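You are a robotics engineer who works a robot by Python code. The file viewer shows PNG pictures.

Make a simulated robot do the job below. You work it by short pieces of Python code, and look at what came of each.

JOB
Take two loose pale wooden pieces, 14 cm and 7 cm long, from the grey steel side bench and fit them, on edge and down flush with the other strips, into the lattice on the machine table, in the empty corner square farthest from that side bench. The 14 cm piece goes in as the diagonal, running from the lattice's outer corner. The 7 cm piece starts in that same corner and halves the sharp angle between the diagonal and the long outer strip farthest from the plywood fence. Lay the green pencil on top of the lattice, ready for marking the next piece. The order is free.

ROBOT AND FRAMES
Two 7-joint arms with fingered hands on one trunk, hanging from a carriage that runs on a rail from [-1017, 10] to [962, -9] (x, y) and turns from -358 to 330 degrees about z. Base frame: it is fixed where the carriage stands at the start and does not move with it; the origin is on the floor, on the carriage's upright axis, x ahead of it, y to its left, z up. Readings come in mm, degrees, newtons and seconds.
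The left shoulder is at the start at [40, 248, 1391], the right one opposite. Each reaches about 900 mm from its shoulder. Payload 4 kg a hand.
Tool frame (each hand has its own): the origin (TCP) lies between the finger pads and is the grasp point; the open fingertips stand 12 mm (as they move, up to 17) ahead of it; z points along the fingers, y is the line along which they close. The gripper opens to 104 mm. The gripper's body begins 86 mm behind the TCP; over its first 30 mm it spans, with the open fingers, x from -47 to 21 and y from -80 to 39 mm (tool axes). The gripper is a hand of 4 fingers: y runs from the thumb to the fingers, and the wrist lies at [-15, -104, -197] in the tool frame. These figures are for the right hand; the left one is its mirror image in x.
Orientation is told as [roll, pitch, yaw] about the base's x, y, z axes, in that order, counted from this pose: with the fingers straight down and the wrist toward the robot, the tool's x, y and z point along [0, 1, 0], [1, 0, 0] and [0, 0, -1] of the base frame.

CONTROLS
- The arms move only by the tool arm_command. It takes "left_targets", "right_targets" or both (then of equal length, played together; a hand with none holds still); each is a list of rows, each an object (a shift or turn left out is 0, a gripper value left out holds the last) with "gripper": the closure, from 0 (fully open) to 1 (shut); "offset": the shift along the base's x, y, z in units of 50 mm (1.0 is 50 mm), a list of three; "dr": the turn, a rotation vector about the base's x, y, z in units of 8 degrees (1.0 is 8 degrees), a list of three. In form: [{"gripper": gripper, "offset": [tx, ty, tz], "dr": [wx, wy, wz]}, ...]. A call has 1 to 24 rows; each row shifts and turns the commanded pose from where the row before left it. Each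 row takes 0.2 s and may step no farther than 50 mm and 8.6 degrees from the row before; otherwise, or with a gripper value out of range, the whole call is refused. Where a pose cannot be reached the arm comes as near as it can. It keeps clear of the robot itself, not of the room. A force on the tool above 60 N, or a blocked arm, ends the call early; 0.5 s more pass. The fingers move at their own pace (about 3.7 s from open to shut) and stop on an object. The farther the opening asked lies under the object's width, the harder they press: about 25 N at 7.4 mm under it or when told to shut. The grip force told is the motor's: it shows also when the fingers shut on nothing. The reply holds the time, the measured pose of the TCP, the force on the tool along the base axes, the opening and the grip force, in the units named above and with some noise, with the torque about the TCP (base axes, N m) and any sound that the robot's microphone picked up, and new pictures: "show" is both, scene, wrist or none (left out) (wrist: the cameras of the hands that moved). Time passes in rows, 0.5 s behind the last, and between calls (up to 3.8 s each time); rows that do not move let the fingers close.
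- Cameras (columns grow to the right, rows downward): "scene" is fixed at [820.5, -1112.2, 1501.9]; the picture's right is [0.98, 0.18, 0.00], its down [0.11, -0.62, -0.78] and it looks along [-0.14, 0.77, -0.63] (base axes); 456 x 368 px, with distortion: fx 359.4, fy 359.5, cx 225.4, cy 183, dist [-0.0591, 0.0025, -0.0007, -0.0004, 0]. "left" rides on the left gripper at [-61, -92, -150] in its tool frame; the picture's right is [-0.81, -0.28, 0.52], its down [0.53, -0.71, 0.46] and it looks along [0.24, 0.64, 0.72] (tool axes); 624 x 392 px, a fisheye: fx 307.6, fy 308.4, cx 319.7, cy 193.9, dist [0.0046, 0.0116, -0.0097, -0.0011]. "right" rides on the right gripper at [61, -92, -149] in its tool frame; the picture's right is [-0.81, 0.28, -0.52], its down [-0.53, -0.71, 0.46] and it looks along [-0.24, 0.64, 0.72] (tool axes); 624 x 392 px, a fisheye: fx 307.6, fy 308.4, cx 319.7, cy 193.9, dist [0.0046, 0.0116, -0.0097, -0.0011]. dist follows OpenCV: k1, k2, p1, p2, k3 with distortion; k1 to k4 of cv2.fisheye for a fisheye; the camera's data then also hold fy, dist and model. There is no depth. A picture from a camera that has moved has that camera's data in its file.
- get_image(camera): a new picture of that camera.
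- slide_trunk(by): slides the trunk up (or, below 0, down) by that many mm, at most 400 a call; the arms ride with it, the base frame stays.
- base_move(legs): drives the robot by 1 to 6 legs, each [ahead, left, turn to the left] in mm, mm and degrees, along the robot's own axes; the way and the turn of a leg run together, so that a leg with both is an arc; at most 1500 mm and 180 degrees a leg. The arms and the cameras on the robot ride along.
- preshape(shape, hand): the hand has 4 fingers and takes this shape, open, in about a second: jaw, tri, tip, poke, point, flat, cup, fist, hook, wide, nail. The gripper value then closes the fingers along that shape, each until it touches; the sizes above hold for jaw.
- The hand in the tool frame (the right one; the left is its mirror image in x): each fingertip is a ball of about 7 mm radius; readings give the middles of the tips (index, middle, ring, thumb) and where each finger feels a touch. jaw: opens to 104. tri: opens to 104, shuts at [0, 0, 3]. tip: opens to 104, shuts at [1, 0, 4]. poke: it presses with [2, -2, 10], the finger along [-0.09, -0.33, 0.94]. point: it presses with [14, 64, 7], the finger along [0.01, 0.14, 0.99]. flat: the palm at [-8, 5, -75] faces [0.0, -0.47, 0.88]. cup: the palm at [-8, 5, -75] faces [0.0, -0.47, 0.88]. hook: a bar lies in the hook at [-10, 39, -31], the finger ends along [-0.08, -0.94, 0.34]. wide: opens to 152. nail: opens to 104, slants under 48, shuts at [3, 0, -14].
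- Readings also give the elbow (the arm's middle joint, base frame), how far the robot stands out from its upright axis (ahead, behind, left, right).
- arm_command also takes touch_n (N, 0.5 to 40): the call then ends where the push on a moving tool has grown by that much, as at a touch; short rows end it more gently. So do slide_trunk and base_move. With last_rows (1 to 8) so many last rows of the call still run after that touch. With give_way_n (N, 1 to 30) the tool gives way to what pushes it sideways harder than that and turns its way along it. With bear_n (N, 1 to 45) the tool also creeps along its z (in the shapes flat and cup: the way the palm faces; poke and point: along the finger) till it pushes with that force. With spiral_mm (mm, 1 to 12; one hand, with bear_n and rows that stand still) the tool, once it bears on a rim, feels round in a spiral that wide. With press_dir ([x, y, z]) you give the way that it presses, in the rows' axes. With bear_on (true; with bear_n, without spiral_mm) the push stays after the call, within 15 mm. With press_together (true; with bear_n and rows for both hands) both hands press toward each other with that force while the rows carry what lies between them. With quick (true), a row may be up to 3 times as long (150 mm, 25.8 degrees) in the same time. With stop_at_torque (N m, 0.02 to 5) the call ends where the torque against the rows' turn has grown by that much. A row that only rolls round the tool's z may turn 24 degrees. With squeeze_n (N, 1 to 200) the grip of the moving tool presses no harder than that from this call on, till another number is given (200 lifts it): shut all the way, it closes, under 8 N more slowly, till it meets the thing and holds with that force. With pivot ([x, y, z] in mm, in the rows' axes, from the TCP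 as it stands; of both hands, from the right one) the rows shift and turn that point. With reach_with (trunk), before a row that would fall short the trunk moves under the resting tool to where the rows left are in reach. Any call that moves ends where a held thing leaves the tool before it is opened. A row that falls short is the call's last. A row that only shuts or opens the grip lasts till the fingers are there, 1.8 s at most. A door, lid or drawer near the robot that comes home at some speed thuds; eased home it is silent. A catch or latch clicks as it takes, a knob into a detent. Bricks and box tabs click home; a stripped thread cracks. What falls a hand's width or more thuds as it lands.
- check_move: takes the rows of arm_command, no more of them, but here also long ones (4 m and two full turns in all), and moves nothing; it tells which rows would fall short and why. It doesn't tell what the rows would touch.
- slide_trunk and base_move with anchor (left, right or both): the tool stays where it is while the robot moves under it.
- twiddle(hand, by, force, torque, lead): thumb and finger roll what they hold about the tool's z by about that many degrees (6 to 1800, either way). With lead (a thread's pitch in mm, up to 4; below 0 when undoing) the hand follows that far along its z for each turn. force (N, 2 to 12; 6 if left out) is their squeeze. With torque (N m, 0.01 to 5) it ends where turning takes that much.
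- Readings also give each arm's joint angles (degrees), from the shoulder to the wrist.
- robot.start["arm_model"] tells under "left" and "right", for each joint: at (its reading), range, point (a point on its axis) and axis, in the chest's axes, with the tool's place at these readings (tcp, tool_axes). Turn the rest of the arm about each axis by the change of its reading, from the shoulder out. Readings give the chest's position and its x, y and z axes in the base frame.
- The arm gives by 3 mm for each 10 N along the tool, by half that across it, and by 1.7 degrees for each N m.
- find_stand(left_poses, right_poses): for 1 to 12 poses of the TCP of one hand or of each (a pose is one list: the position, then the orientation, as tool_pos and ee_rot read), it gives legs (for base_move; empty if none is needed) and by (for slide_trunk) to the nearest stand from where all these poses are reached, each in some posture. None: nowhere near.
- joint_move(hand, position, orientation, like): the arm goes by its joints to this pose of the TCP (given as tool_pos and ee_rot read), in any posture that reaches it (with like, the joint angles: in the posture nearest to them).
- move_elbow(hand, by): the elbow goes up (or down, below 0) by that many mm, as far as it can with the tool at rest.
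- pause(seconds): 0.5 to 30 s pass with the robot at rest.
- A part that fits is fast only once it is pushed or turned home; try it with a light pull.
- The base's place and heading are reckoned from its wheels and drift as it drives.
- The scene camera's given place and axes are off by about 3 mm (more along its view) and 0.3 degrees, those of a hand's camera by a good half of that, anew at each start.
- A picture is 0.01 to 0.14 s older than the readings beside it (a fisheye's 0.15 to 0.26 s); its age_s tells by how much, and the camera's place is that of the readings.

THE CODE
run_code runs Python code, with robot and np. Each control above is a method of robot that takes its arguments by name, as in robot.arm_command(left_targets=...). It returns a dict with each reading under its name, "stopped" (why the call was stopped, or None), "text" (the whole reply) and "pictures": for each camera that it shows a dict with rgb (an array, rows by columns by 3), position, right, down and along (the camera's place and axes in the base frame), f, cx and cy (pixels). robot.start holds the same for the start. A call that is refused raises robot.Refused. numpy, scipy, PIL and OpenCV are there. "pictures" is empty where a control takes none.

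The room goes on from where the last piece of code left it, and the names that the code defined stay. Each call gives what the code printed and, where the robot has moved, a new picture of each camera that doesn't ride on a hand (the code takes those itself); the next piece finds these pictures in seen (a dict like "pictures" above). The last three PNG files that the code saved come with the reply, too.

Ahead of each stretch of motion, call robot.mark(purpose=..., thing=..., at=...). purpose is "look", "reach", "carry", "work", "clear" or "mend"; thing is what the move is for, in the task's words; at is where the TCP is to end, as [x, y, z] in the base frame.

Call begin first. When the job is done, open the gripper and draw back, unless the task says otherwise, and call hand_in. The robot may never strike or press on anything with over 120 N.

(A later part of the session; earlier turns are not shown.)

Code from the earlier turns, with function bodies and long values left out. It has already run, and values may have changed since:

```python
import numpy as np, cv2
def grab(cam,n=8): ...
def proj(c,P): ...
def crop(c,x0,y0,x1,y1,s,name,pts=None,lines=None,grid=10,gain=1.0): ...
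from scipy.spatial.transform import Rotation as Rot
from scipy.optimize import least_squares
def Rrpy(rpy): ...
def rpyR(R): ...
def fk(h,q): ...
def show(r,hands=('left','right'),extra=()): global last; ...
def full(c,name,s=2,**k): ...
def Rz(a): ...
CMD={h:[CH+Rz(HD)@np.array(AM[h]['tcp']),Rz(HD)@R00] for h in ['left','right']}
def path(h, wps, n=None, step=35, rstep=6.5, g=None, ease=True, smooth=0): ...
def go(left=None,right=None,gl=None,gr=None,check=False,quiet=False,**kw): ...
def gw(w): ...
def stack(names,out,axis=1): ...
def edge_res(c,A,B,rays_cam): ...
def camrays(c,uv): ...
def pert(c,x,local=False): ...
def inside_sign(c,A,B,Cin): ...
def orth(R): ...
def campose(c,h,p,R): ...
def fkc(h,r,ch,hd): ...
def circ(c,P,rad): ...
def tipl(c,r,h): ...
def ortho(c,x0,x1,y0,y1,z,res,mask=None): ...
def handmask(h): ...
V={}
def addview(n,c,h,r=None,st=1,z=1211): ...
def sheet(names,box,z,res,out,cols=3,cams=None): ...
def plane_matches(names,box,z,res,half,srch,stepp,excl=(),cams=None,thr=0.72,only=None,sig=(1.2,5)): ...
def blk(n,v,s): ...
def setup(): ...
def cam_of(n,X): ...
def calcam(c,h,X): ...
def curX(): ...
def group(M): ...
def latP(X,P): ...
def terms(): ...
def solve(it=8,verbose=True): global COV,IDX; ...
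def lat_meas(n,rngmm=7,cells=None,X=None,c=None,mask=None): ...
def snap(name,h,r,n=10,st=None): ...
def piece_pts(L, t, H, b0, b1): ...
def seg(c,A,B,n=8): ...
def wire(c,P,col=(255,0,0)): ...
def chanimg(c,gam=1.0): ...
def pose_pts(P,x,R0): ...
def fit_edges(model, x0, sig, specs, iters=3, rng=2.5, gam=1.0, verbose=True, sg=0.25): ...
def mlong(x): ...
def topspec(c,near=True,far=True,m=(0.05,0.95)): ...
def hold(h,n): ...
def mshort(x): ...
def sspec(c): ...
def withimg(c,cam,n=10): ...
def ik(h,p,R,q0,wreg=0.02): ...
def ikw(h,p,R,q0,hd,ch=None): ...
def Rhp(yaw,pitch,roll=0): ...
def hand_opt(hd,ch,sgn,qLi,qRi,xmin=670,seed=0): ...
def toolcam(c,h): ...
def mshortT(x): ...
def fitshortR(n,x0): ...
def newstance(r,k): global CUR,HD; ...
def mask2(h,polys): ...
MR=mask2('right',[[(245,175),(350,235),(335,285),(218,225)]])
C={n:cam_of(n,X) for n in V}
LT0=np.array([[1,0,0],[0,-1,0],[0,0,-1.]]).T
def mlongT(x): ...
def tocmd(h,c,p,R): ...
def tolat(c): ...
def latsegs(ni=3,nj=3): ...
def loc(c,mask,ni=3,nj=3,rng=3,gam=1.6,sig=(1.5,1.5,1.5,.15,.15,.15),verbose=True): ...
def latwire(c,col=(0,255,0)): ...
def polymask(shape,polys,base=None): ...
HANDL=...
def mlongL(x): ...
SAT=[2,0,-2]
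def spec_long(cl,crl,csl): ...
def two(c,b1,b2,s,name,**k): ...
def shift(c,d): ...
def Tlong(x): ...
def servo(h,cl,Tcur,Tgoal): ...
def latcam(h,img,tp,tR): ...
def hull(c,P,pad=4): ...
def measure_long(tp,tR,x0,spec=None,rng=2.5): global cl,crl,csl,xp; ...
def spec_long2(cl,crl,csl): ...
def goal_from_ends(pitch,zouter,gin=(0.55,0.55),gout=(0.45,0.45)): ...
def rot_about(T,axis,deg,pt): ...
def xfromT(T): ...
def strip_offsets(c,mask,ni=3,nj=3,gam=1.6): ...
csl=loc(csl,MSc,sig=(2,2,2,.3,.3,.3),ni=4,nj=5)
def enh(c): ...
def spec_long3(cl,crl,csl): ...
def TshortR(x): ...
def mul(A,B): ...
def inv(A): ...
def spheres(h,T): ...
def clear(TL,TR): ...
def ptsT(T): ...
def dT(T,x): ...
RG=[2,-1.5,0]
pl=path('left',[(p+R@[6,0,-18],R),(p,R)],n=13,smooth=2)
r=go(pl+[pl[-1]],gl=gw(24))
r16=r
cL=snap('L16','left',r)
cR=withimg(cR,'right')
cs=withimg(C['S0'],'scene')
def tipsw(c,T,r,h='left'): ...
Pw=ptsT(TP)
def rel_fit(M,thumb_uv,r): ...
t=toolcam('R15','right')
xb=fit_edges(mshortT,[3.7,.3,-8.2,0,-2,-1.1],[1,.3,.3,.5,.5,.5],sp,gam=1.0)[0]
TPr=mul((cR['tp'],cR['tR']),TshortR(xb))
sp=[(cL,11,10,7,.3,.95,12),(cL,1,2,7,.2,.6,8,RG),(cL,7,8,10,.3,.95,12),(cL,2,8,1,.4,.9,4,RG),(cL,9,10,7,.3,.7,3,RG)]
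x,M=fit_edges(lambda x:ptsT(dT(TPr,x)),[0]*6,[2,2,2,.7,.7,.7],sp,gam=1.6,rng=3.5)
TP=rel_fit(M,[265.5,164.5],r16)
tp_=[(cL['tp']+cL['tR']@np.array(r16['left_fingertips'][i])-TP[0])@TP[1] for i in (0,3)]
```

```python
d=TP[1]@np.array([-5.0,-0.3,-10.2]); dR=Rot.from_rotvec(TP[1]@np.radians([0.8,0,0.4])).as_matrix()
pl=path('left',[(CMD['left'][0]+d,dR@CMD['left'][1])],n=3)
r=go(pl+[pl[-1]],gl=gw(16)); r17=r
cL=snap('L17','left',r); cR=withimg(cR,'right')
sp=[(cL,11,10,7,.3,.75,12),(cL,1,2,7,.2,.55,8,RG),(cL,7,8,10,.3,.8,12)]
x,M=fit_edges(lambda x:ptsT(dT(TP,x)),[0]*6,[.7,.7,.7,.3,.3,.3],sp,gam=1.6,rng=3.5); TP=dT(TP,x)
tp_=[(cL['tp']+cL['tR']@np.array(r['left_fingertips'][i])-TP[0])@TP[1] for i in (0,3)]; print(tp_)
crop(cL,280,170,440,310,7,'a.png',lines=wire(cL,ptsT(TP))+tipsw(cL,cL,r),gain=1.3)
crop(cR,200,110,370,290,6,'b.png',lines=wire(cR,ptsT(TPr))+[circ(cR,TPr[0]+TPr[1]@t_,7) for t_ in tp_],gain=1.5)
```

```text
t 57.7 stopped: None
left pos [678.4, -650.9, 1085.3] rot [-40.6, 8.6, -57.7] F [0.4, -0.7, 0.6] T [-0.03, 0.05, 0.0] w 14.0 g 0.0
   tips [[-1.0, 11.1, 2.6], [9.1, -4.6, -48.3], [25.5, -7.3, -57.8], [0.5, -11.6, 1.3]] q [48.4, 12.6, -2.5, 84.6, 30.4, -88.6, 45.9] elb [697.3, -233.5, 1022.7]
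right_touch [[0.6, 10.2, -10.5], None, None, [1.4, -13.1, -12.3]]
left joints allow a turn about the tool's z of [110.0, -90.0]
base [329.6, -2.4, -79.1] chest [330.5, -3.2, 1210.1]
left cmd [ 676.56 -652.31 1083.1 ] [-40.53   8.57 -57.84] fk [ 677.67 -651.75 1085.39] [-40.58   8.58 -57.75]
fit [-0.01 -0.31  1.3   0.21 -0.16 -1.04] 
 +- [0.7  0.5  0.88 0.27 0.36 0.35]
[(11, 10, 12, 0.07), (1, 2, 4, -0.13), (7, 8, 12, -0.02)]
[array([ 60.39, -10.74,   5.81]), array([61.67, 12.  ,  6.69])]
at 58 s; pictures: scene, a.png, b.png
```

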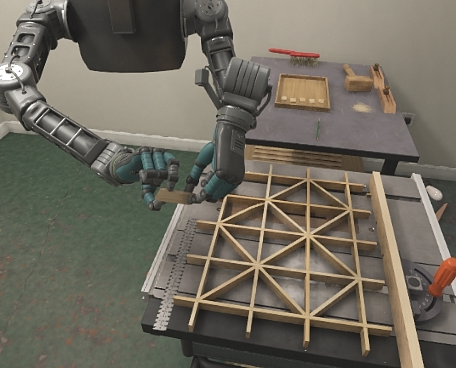

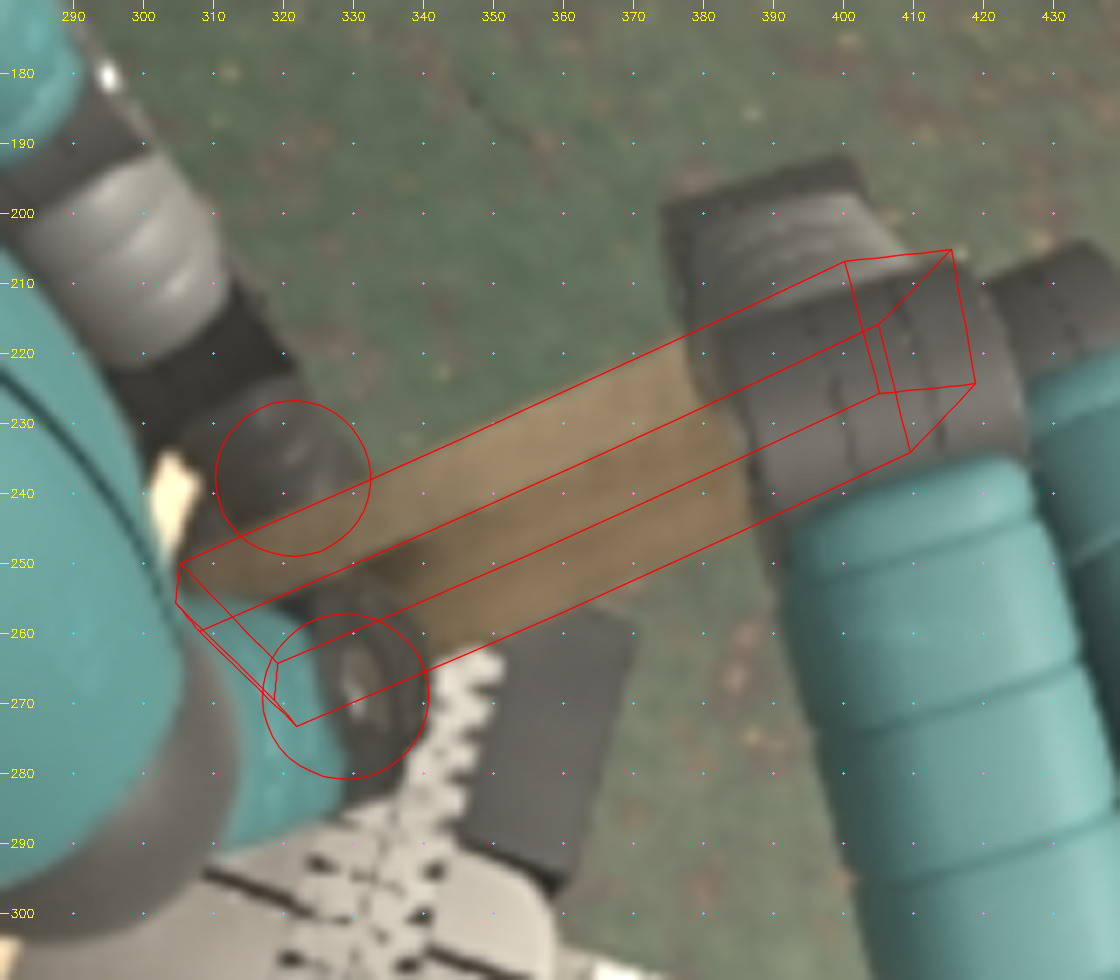

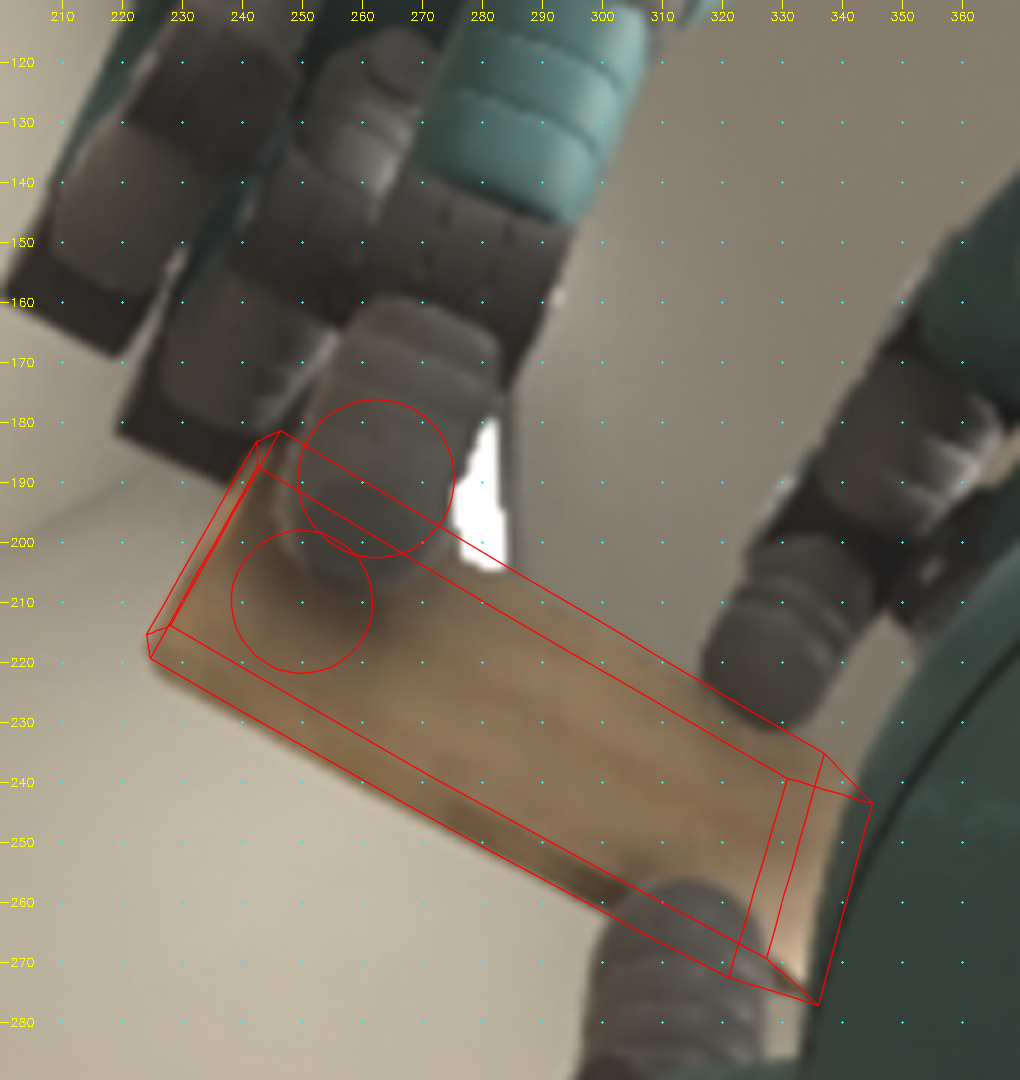

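```python
r=go(hold('left',2),gl=1.0,squeeze_n=10); show(r,['right'])
cL=withimg(cL,'left'); cR=withimg(cR,'right')
tp_=[(cL['tp']+cL['tR']@np.array(r['left_fingertips'][i])-TP[0])@TP[1] for i in (0,3)]; print(tp_)
print([(cL['tp']+cL['tR']@np.array(r['left_touch'][i])-TP[0])@TP[1] for i in (0,3)])
crop(cL,280,170,440,310,7,'a.png',lines=wire(cL,ptsT(TP))+tipsw(cL,cL,r),gain=1.3)
crop(cR,200,110,370,290,6,'b.png',lines=wire(cR,ptsT(TPr))+[circ(cR,TPr[0]+TPr[1]@t_,7) for t_ in tp_],gain=1.5)
```

```text
t 59.2 stopped: None
left pos [678.4, -650.9, 1085.2] rot [-40.5, 8.6, -57.6] F [-0.3, -0.1, 0.4] T [-0.03, -0.04, -0.03] w 0.8 g 10.6
   tips [[-1.1, 7.9, 4.0], [9.1, -3.7, -52.9], [24.8, -6.7, -61.5], [0.2, -7.7, 3.3]] q [48.3, 12.6, -2.5, 84.6, 30.4, -88.6, 45.9] elb [697.3, -233.5, 1022.7]
left_mean force [-0.05, 0.08, -0.26]
left_touch [[-1.2, 3.8, 3.8], None, None, [0.0, -3.3, 3.4]]
right_mean force [-0.16, 0.18, 0.12]
right_touch [[1.6, 10.5, -11.0], None, None, [1.2, -12.9, -11.9]]
left joints allow a turn about the tool's z of [110.0, -90.0]
base [329.6, -2.4, -79.1] chest [330.5, -3.2, 1210.1]
left cmd [ 676.56 -652.31 1083.1 ] [-40.53   8.57 -57.84] fk [ 677.62 -651.53 1084.23] [-40.55   8.68 -57.74]
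t 59.2 stopped: None
right pos [649.0, -683.4, 1101.3] rot [-71.6, -60.2, 17.0] F [0.4, 0.1, 0.7] T [0.03, 0.01, 0.0] w 18.0 g 4.5
   tips [[3.4, 15.3, -13.4], [-7.4, -2.7, -56.9], [-25.2, -4.6, -63.5], [2.4, -18.1, -14.4]] q [77.4, 2.1, -98.3, 59.0, -70.5, -41.5, 121.5] elb [173.0, -398.5, 1137.6]
left_mean force [-0.05, 0.08, -0.26]
left_touch [[-1.2, 3.8, 3.8], None, None, [0.0, -3.3, 3.4]]
right_mean force [-0.16, 0.18, 0.12]
right_touch [[1.6, 10.5, -11.0], None, None, [1.2, -12.9, -11.9]]
left joints allow a turn about the tool's z of [110.0, -90.0]
base [329.6, -2.4, -79.1] chest [330.5, -3.2, 1210.1]
[array([59.97, -7.55,  4.44]), array([61.07,  8.07,  4.81])]
[array([59.83, -3.45,  4.63]), array([60.94,  3.67,  4.77])]
at 59 s; pictures: scene, a.png, b.png
```

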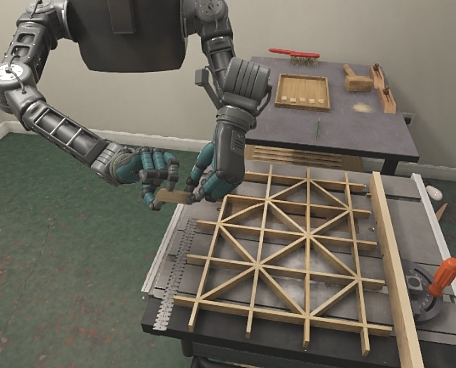

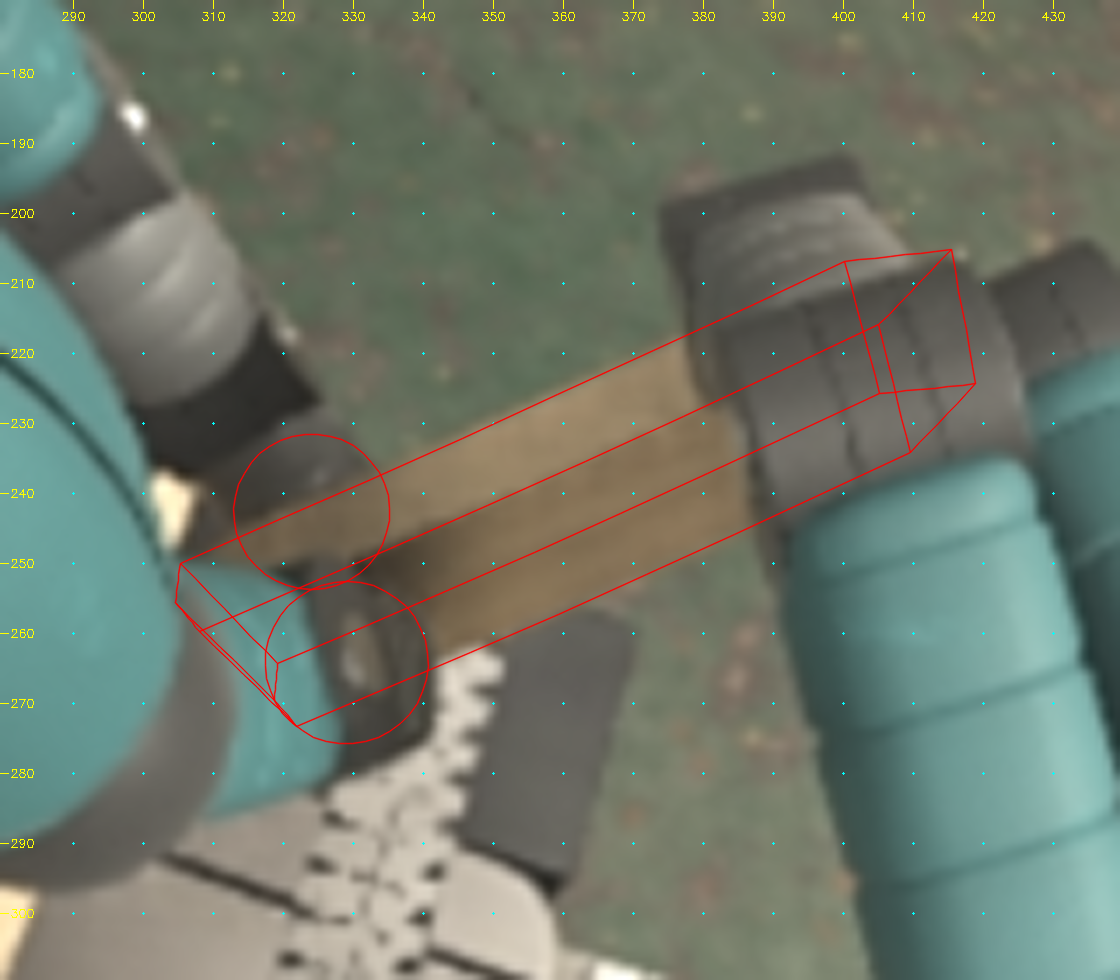

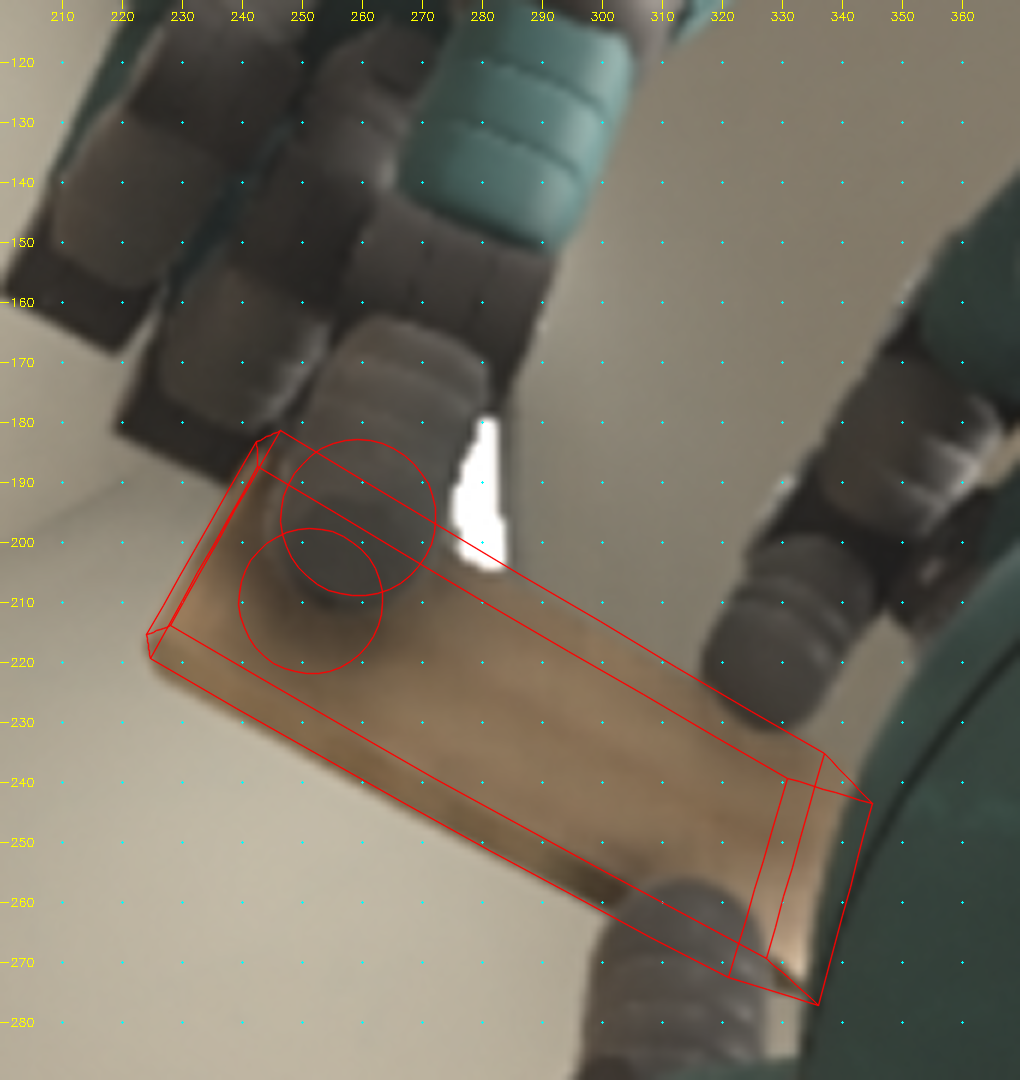

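```python
robot.mark(purpose='clear',thing='7 cm wooden piece (right hand lets go)',at=[560,-640,1090])
r=go(right=hold('right',1),gr=gw(42)); show(r,['left'])
cL=withimg(cL,'left'); cR=withimg(cR,'right')
crop(cL,280,170,440,310,7,'a.png',lines=wire(cL,ptsT(TP)),gain=1.3)
crop(cR,200,130,370,310,6,'b.png',lines=wire(cR,ptsT(TPr)),gain=1.5)
```

```text
t 60.6 stopped: None
right pos [649.0, -683.5, 1101.4] rot [-71.6, -60.2, 17.0] F [0.4, 0.6, 0.5] T [0.02, -0.01, 0.02] w 42.4 g 0.0
   tips [[1.0, 29.5, -14.4], [-8.8, -4.0, -47.8], [-25.4, -7.0, -55.8], [1.1, -28.8, -14.0]] q [77.4, 2.1, -98.3, 59.0, -70.5, -41.5, 121.6] elb [173.0, -398.5, 1137.6]
left_mean force [-0.09, -0.27, 0.12]
left_touch [[-0.8, 4.2, 4.3], None, None, [-0.1, -2.6, 2.5]]
right_mean force [0.15, 0.1, 0.02]
right joints allow a turn about the tool's z of [110.0, -100.0]
base [329.6, -2.4, -79.1] chest [330.5, -3.2, 1210.1]
right cmd [ 652.4  -687.16 1103.83] [-72.33 -60.72  17.96] fk [ 647.96 -683.88 1100.95] [-71.57 -60.39  16.98]
t 60.6 stopped: None
left pos [678.4, -650.9, 1085.2] rot [-40.6, 8.6, -57.7] F [0.4, 0.8, 0.3] T [0.01, 0.01, 0.02] w 0.7 g 10.0
   tips [[-1.1, 7.9, 4.0], [7.7, -3.0, -57.9], [24.1, -4.0, -66.5], [0.2, -7.7, 3.3]] q [48.4, 12.6, -2.5, 84.6, 30.4, -88.6, 45.9] elb [697.3, -233.5, 1022.7]
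left_mean force [-0.09, -0.27, 0.12]
left_touch [[-0.8, 4.2, 4.3], None, None, [-0.1, -2.6, 2.5]]
right_mean force [0.15, 0.1, 0.02]
right joints allow a turn about the tool's z of [110.0, -100.0]
base [329.6, -2.4, -79.1] chest [330.5, -3.2, 1210.1]
at 61 s; pictures: scene, a.png, b.png
```

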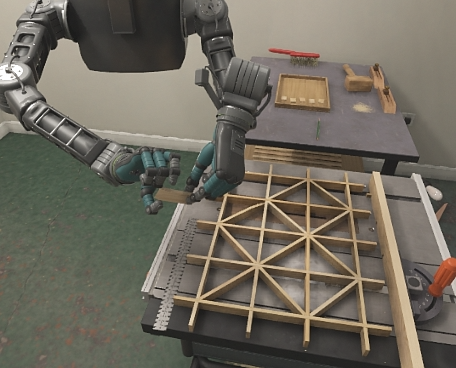

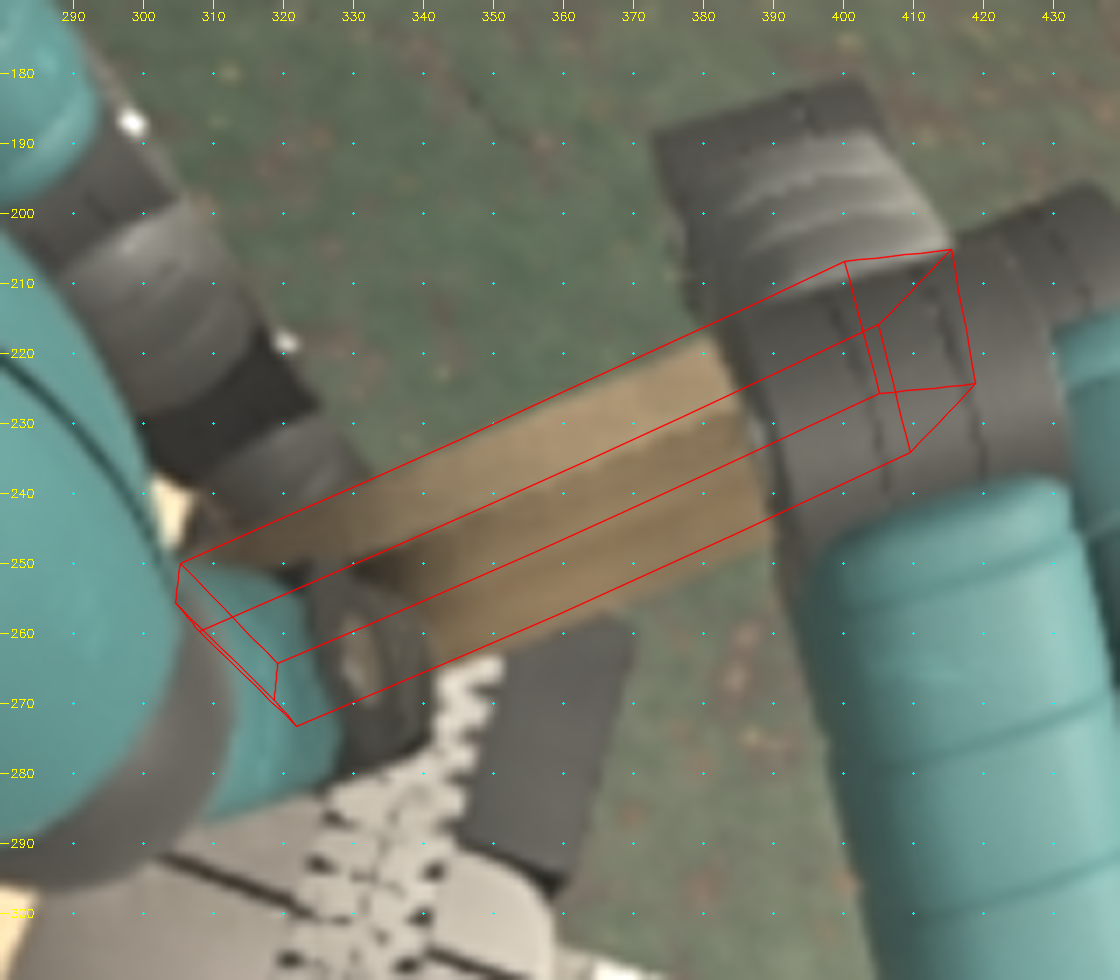

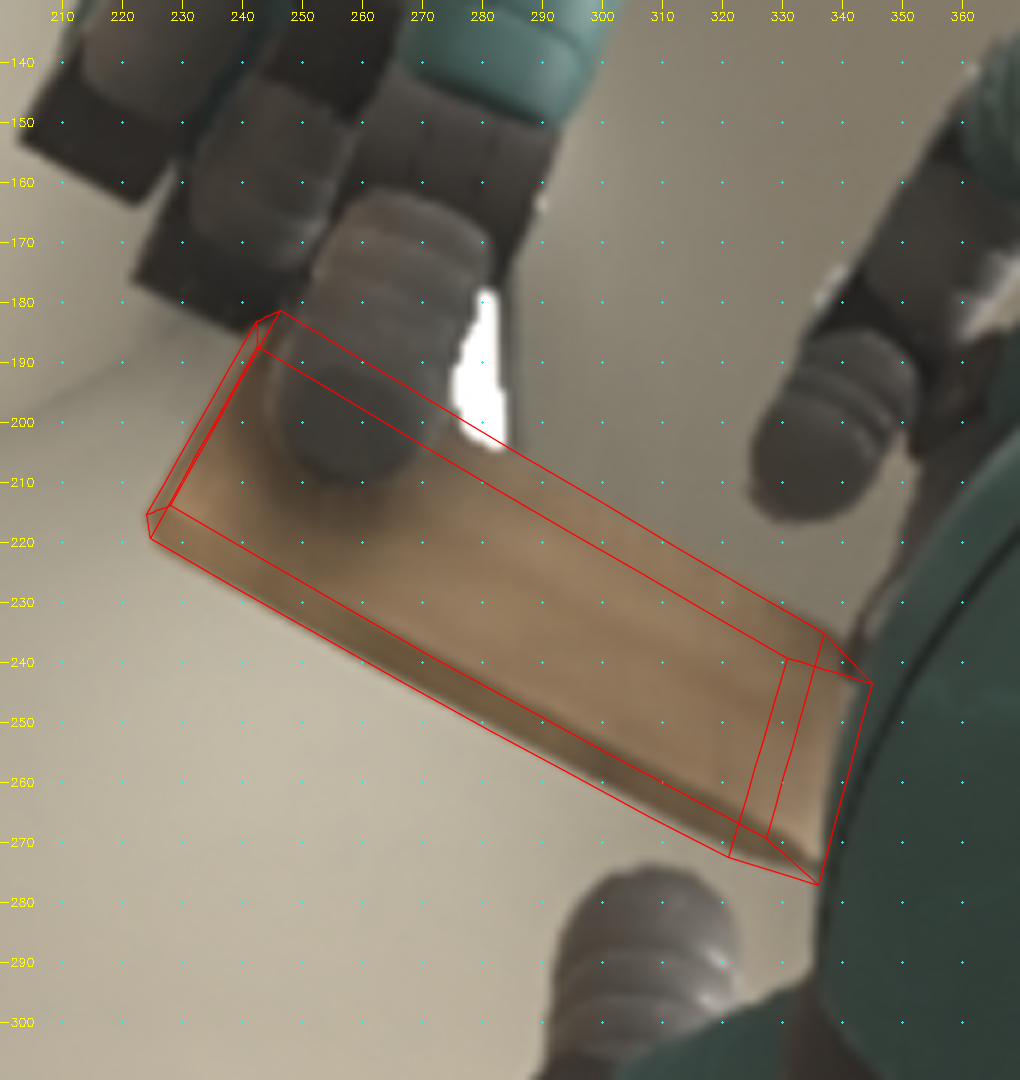

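```python
sp=[(cL,11,10,7,.3,.75,12),(cL,1,2,7,.2,.55,8,RG),(cL,7,8,10,.3,.75,12)]
x,M=fit_edges(lambda x:ptsT(dT(TP,x)),[0]*6,[.1,.5,.2,2,.5,3],sp,gam=1.6,rng=3.5); TP=dT(TP,x)
TLP=mul(inv((cL['tp'],cL['tR'])),TP)   # piece in left tool frame
E=np.array([np.cos(np.radians(67.5)),np.sin(np.radians(67.5)),0]); APEX=np.array([3.5,8.2,0]); R67=Rz(67.5)
def Tshort(x): return APEX+R67@np.array(x[:3]),R67@Rot.from_rotvec(np.radians(x[3:6])).as_matrix()
xg=[7,0,24,0,0,0]
tp,tR=mul(Tshort(xg),inv(TLP)); print(tp,rpyR(tR))
# lattice frame -> commanded frame, from the last pose at the diagonal
offs=np.array([754.19,-675.35,875.71])-np.array([55.9,53.0,-7.0])
p=tp+offs; R=Rz(0.1)@tR
TRw=(np.array([502,-448,1010.]),Rrpy([0,-20,-71]))
pr=path('right',[(CMD['right'][0]+CMD['right'][1]@[-25,0,-35],None),TRw],n=14,smooth=1); pr+=[pr[-1]]*2
pl=hold('left',4)+path('left',[(p+[0,0,30],R),(p,R)],n=11,smooth=1); pl+=[pl[-1]]
print([round(clear(a,b)) for a,b in zip(pl,pr)])
r_=go(pl,pr,check=True)
if 'every row is in reach' in r_['text']:
    robot.mark(purpose='carry',thing='7 cm wooden piece',at=[float(p[0]),float(p[1]),float(p[2]-36)])
    r=go(pl,pr); r18=r
    cL=snap('L18','left',r); cR=snap('R18','right',r); csl=withimg(csl,'scene')
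    cl=latcam('left',cL if False else V['L18']['raw'],tp,tR)
    full(cl,'a.png',lines=wire(cl,ptsT(Tshort(xg)))+latwire(cl)); crop(csl,165,215,300,330,9,'b.png',lines=wire(csl,ptsT(Tshort(xg)))); crop(cR,120,40,290,190,7,'c.png',lines=latwire(tolat(cR)))
```

```text
fit [ 0.    0.76 -0.02  3.05  0.01 -2.18] 
 +- [0.1  0.13 0.2  0.26 0.5  0.41]
[(11, 10, 12, -0.06), (1, 2, 7, -0.02), (7, 8, 12, -0.02)]
[29.29 71.82 32.14] [-11.01  -3.32 -19.2 ]
[-21, 0, 20, 38, 55, 71, 87, 87, 92, 93, 92, 95, 99, 104, 100, 100]
every row is in reach
left fingertips at the last pose, as now bent (base frame): [[736.0, -660.0, 914.0], [730.0, -636.0, 972.0], [734.0, -618.0, 977.0], [722.0, -654.0, 914.0]]
right fingertips at the last pose, as now bent (base frame): [[508.0, -466.0, 1030.0], [485.0, -430.0, 1051.0], [468.0, -430.0, 1058.0], [490.0, -415.0, 1012.0]]
t 64.1 stopped: None
left pos [729.4, -656.4, 918.0] rot [-10.9, -3.2, -19.0] F [0.6, 0.4, 0.2] T [0.0, 0.02, 0.03] w 2.4 g 10.4
   tips [[-2.9, 8.2, 4.5], [7.7, -3.0, -57.9], [24.1, -4.0, -66.5], [-0.5, -8.0, 3.2]] q [47.2, 12.9, -27.9, 70.4, -7.9, -90.8, 78.5] elb [685.0, -230.5, 1014.0]
right pos [498.2, -444.8, 1007.3] rot [-0.2, -19.7, -70.6] F [0.3, -0.2, 0.6] T [0.0, -0.02, 0.0] w 42.4 g 0.1
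   tips [[1.0, 29.5, -14.4], [-8.6, -4.2, -47.0], [-25.4, -7.0, -55.8], [1.1, -28.8, -14.0]] q [68.3, 15.0, -81.9, 118.9, 15.0, -98.5, 81.3] elb [99.0, -394.3, 1097.4]
left_touch [[-1.5, 3.8, 4.5], None, None, [-0.8, -2.5, 3.3]]
left joints allow a turn about the tool's z of [150.0, -50.0]
right joints allow a turn about the tool's z of [20.0, -250.0]
base [329.6, -2.4, -79.1] chest [330.6, -3.2, 1209.5]
left cmd [ 727.58 -656.53  914.85] [-11.01  -3.32 -19.1 ] fk [ 730.   -655.88  917.31] [-10.88  -3.27 -18.91]
right cmd [ 502. -448. 1010.] [ -0. -20. -71.] fk [ 498.55 -444.89 1007.98] [ -0.13 -19.56 -70.64]
at 64 s; pictures: scene, a.png, b.png, c.png
```

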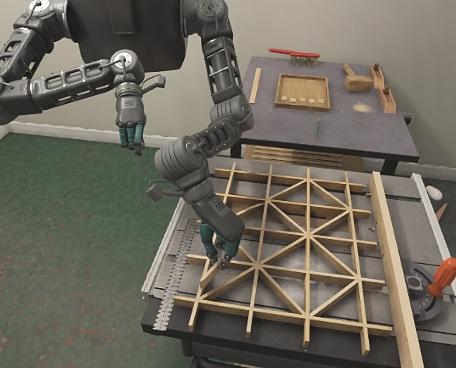

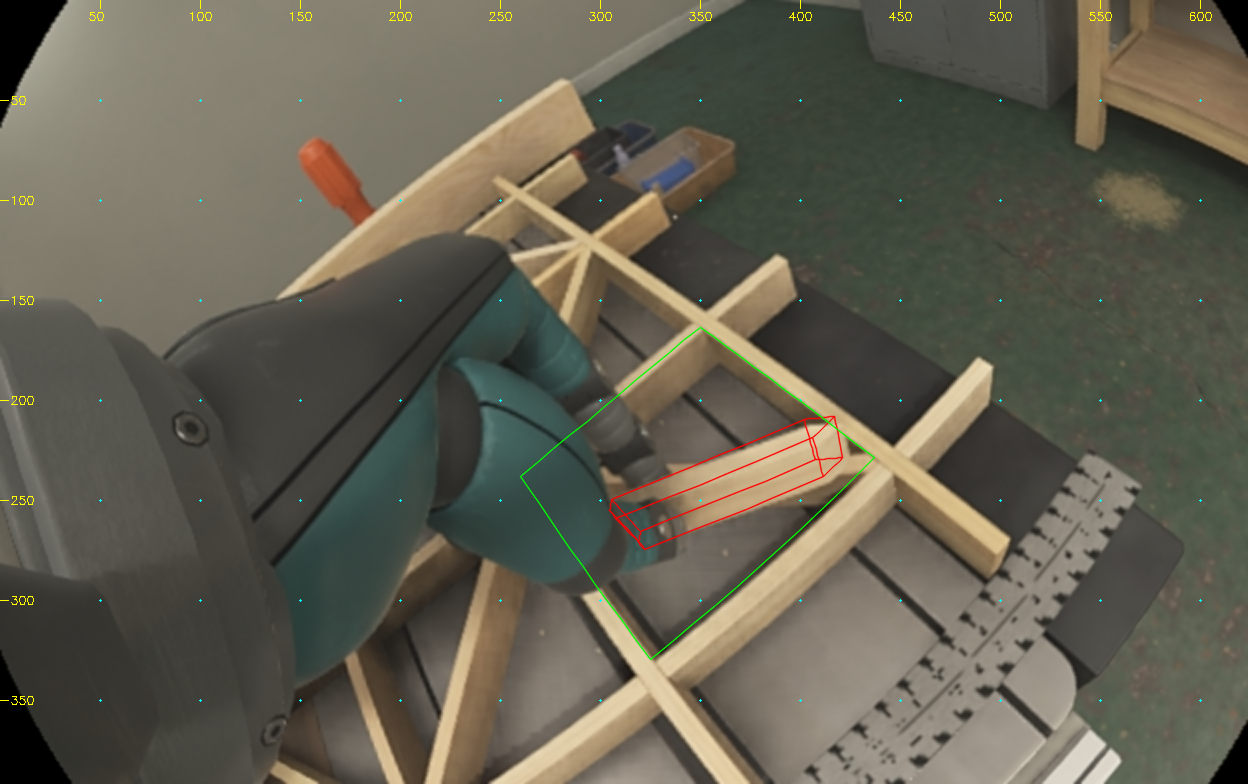

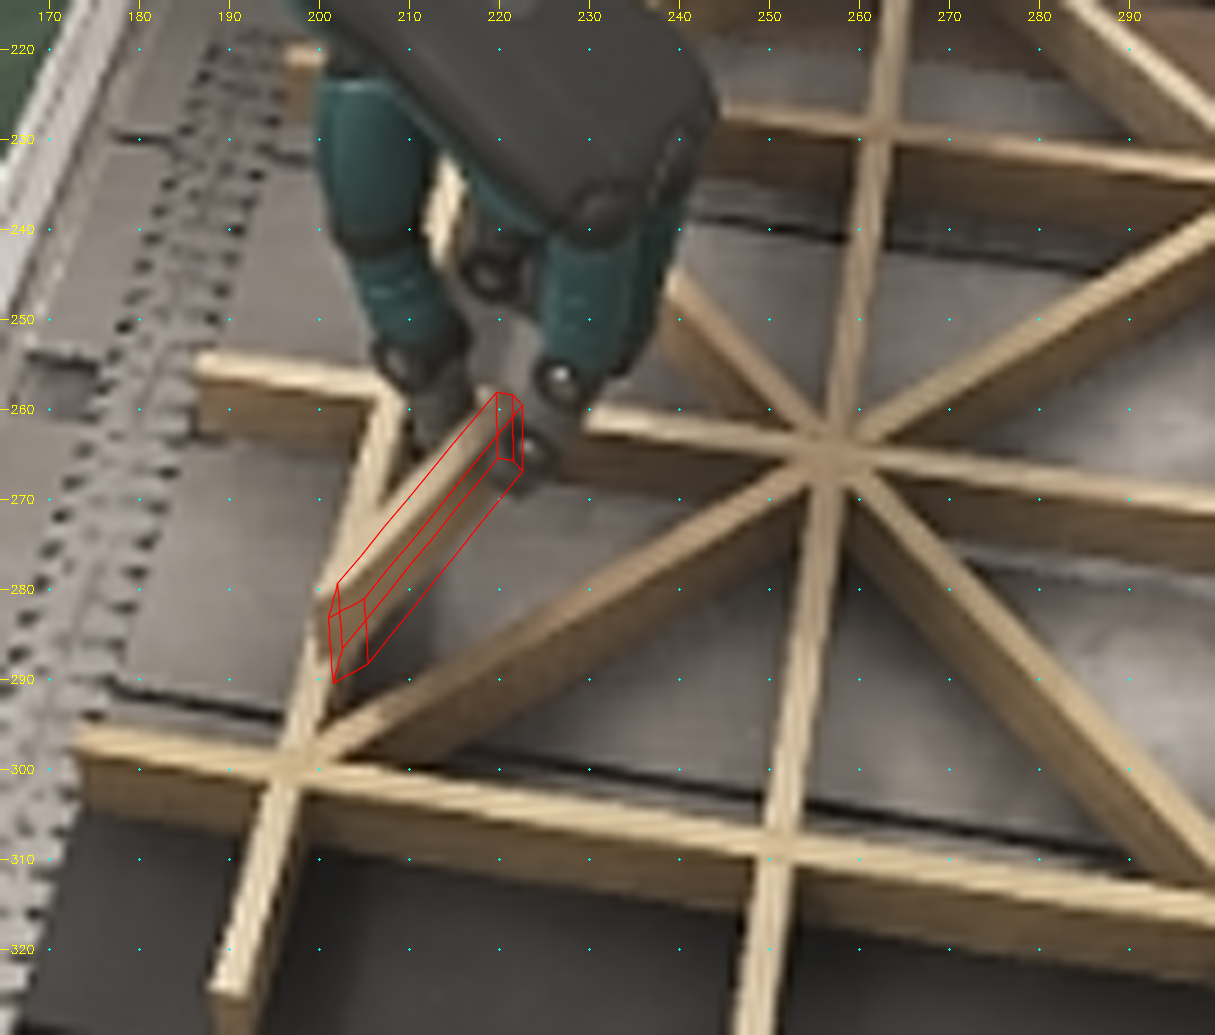

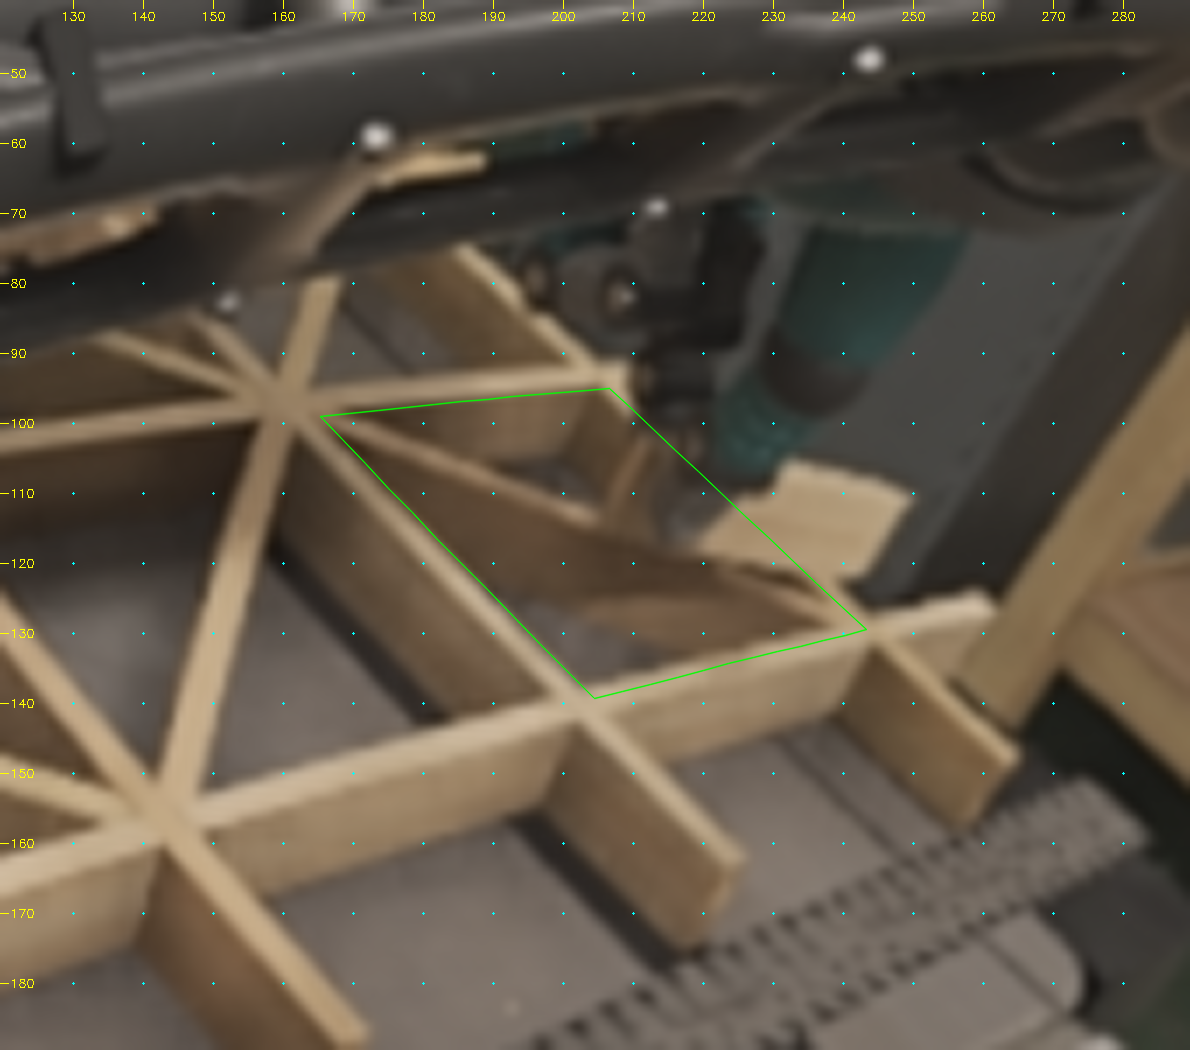

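```python
MS2=polymask((368,456),[[(140,140),(250,140),(240,200),(250,225),(248,250),(235,275),(225,283),(205,298),(196,280),(204,265),(197,230),(140,205)]])
MR2=polymask((392,624),[[(0,0),(300,0),(262,80),(255,112),(245,128),(200,125),(190,85),(120,97),(0,130)]],MR)
crl=loc(shift(tolat(cR),np.array([-2.,-1,1])),MR2,sig=(4,4,4,.4,.4,.4),ni=3,nj=4)
csl=loc(csl,MS2,sig=(2,2,2,.2,.2,.2),ni=3,nj=2)
def spec_short(cl,crl,csl): return [(cl,11,10,7,.05,.6,12),(cl,6,11,7,.3,.7,3),(cl,0,6,1,.2,.8,5),(cl,1,2,7,.3,.65,10),(cl,7,8,10,.05,.6,10),
  (crl,11,10,1,.02,.35,6),(crl,0,6,1,.15,.85,6),(crl,1,2,7,.3,.55,5),
  (csl,7,8,10,.35,.6,5),(csl,11,10,7,.05,.7,8),(csl,5,4,11,.05,.65,8,SAT)]
def measure_short(tp,tR,x0,spec=spec_short,rng=3,sig=[3,3,3,2,2,2],lrng=3):
    global cl,csl,crl,xq
    cl=latcam('left',grab('left',10),tp,tR); cl=loc(cl,polymask((392,624),[HANDL,hull(cl,ptsT(Tshort(x0)),6)]),sig=(4,4,4,.4,.4,.4),rng=lrng)
    csl=withimg(csl,'scene'); crl=loc(withimg(crl,'right'),MR2,sig=(1,1,1,.1,.1,.1),ni=3,nj=4)
    T0=mul((cl['tp'],cl['tR']),TLP)
    x,M=fit_edges(lambda x:ptsT(dT(T0,x)),[0]*6,sig,spec(cl,crl,csl),gam=1.6,rng=rng)
    T=dT(T0,x); xq=np.r_[R67.T@(T[0]-APEX),np.degrees(Rot.from_matrix(R67.T@T[1]).as_rotvec())]
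    P=ptsT(T); print('tcp',cl['tp'],rpyR(cl['tR']),'want',tp,rpyR(tR)); print('piece',xq,'bottom z',P[0][2],P[3][2])
    crop(cl,290,170,480,320,6,'a.png',lines=wire(cl,P)+latwire(cl)); crop(crl,165,80,275,155,10,'b.png',lines=wire(crl,P)+latwire(crl)); crop(csl,185,240,265,315,12,'c.png',lines=wire(csl,P)+latwire(csl))
    return T
T=measure_short(tp+[0,0,1.5],tR,xg,rng=4,lrng=4)
```

```text
loc [-0.39  0.62 -2.   -0.09 -0.18 -0.2   0.11] 268 med 0.064
loc [ 0.05  1.16 -1.15 -0.01 -0.01 -0.02  0.  ] 164 med 0.075
loc [ 0.41 -0.49 -1.26  0.18 -0.28  0.12  0.03] 191 med 0.077
loc [-0.    0.   -0.06 -0.   -0.01 -0.    0.11] 268 med 0.066
fit [-0.81  1.2   1.54 -1.27  2.74 -5.07] 
 +- [0.1  0.12 0.22 0.23 0.61 0.32]
[(11, 10, 12, 0.16), (6, 11, 3, -0.05), (0, 6, 5, -0.11), (1, 2, 10, -0.08), (7, 8, 10, -0.33), (11, 10, 6, 0.73), (0, 6, 6, -0.03), (1, 2, 5, 1.01), (7, 8, 5, 0.19), (11, 10, 8, 0.28), (5, 4, 8, 0.07)]
tcp [30.47 72.02 32.9 ] [-10.75  -3.52 -19.1 ] want [29.29 71.82 33.64] [-11.01  -3.32 -19.2 ]
piece [ 7.1   4.5  28.32 -1.46  2.46 -4.96] bottom z 16.386762854719215 13.370953792045741
at 64 s; pictures: a.png, b.png, c.png
```

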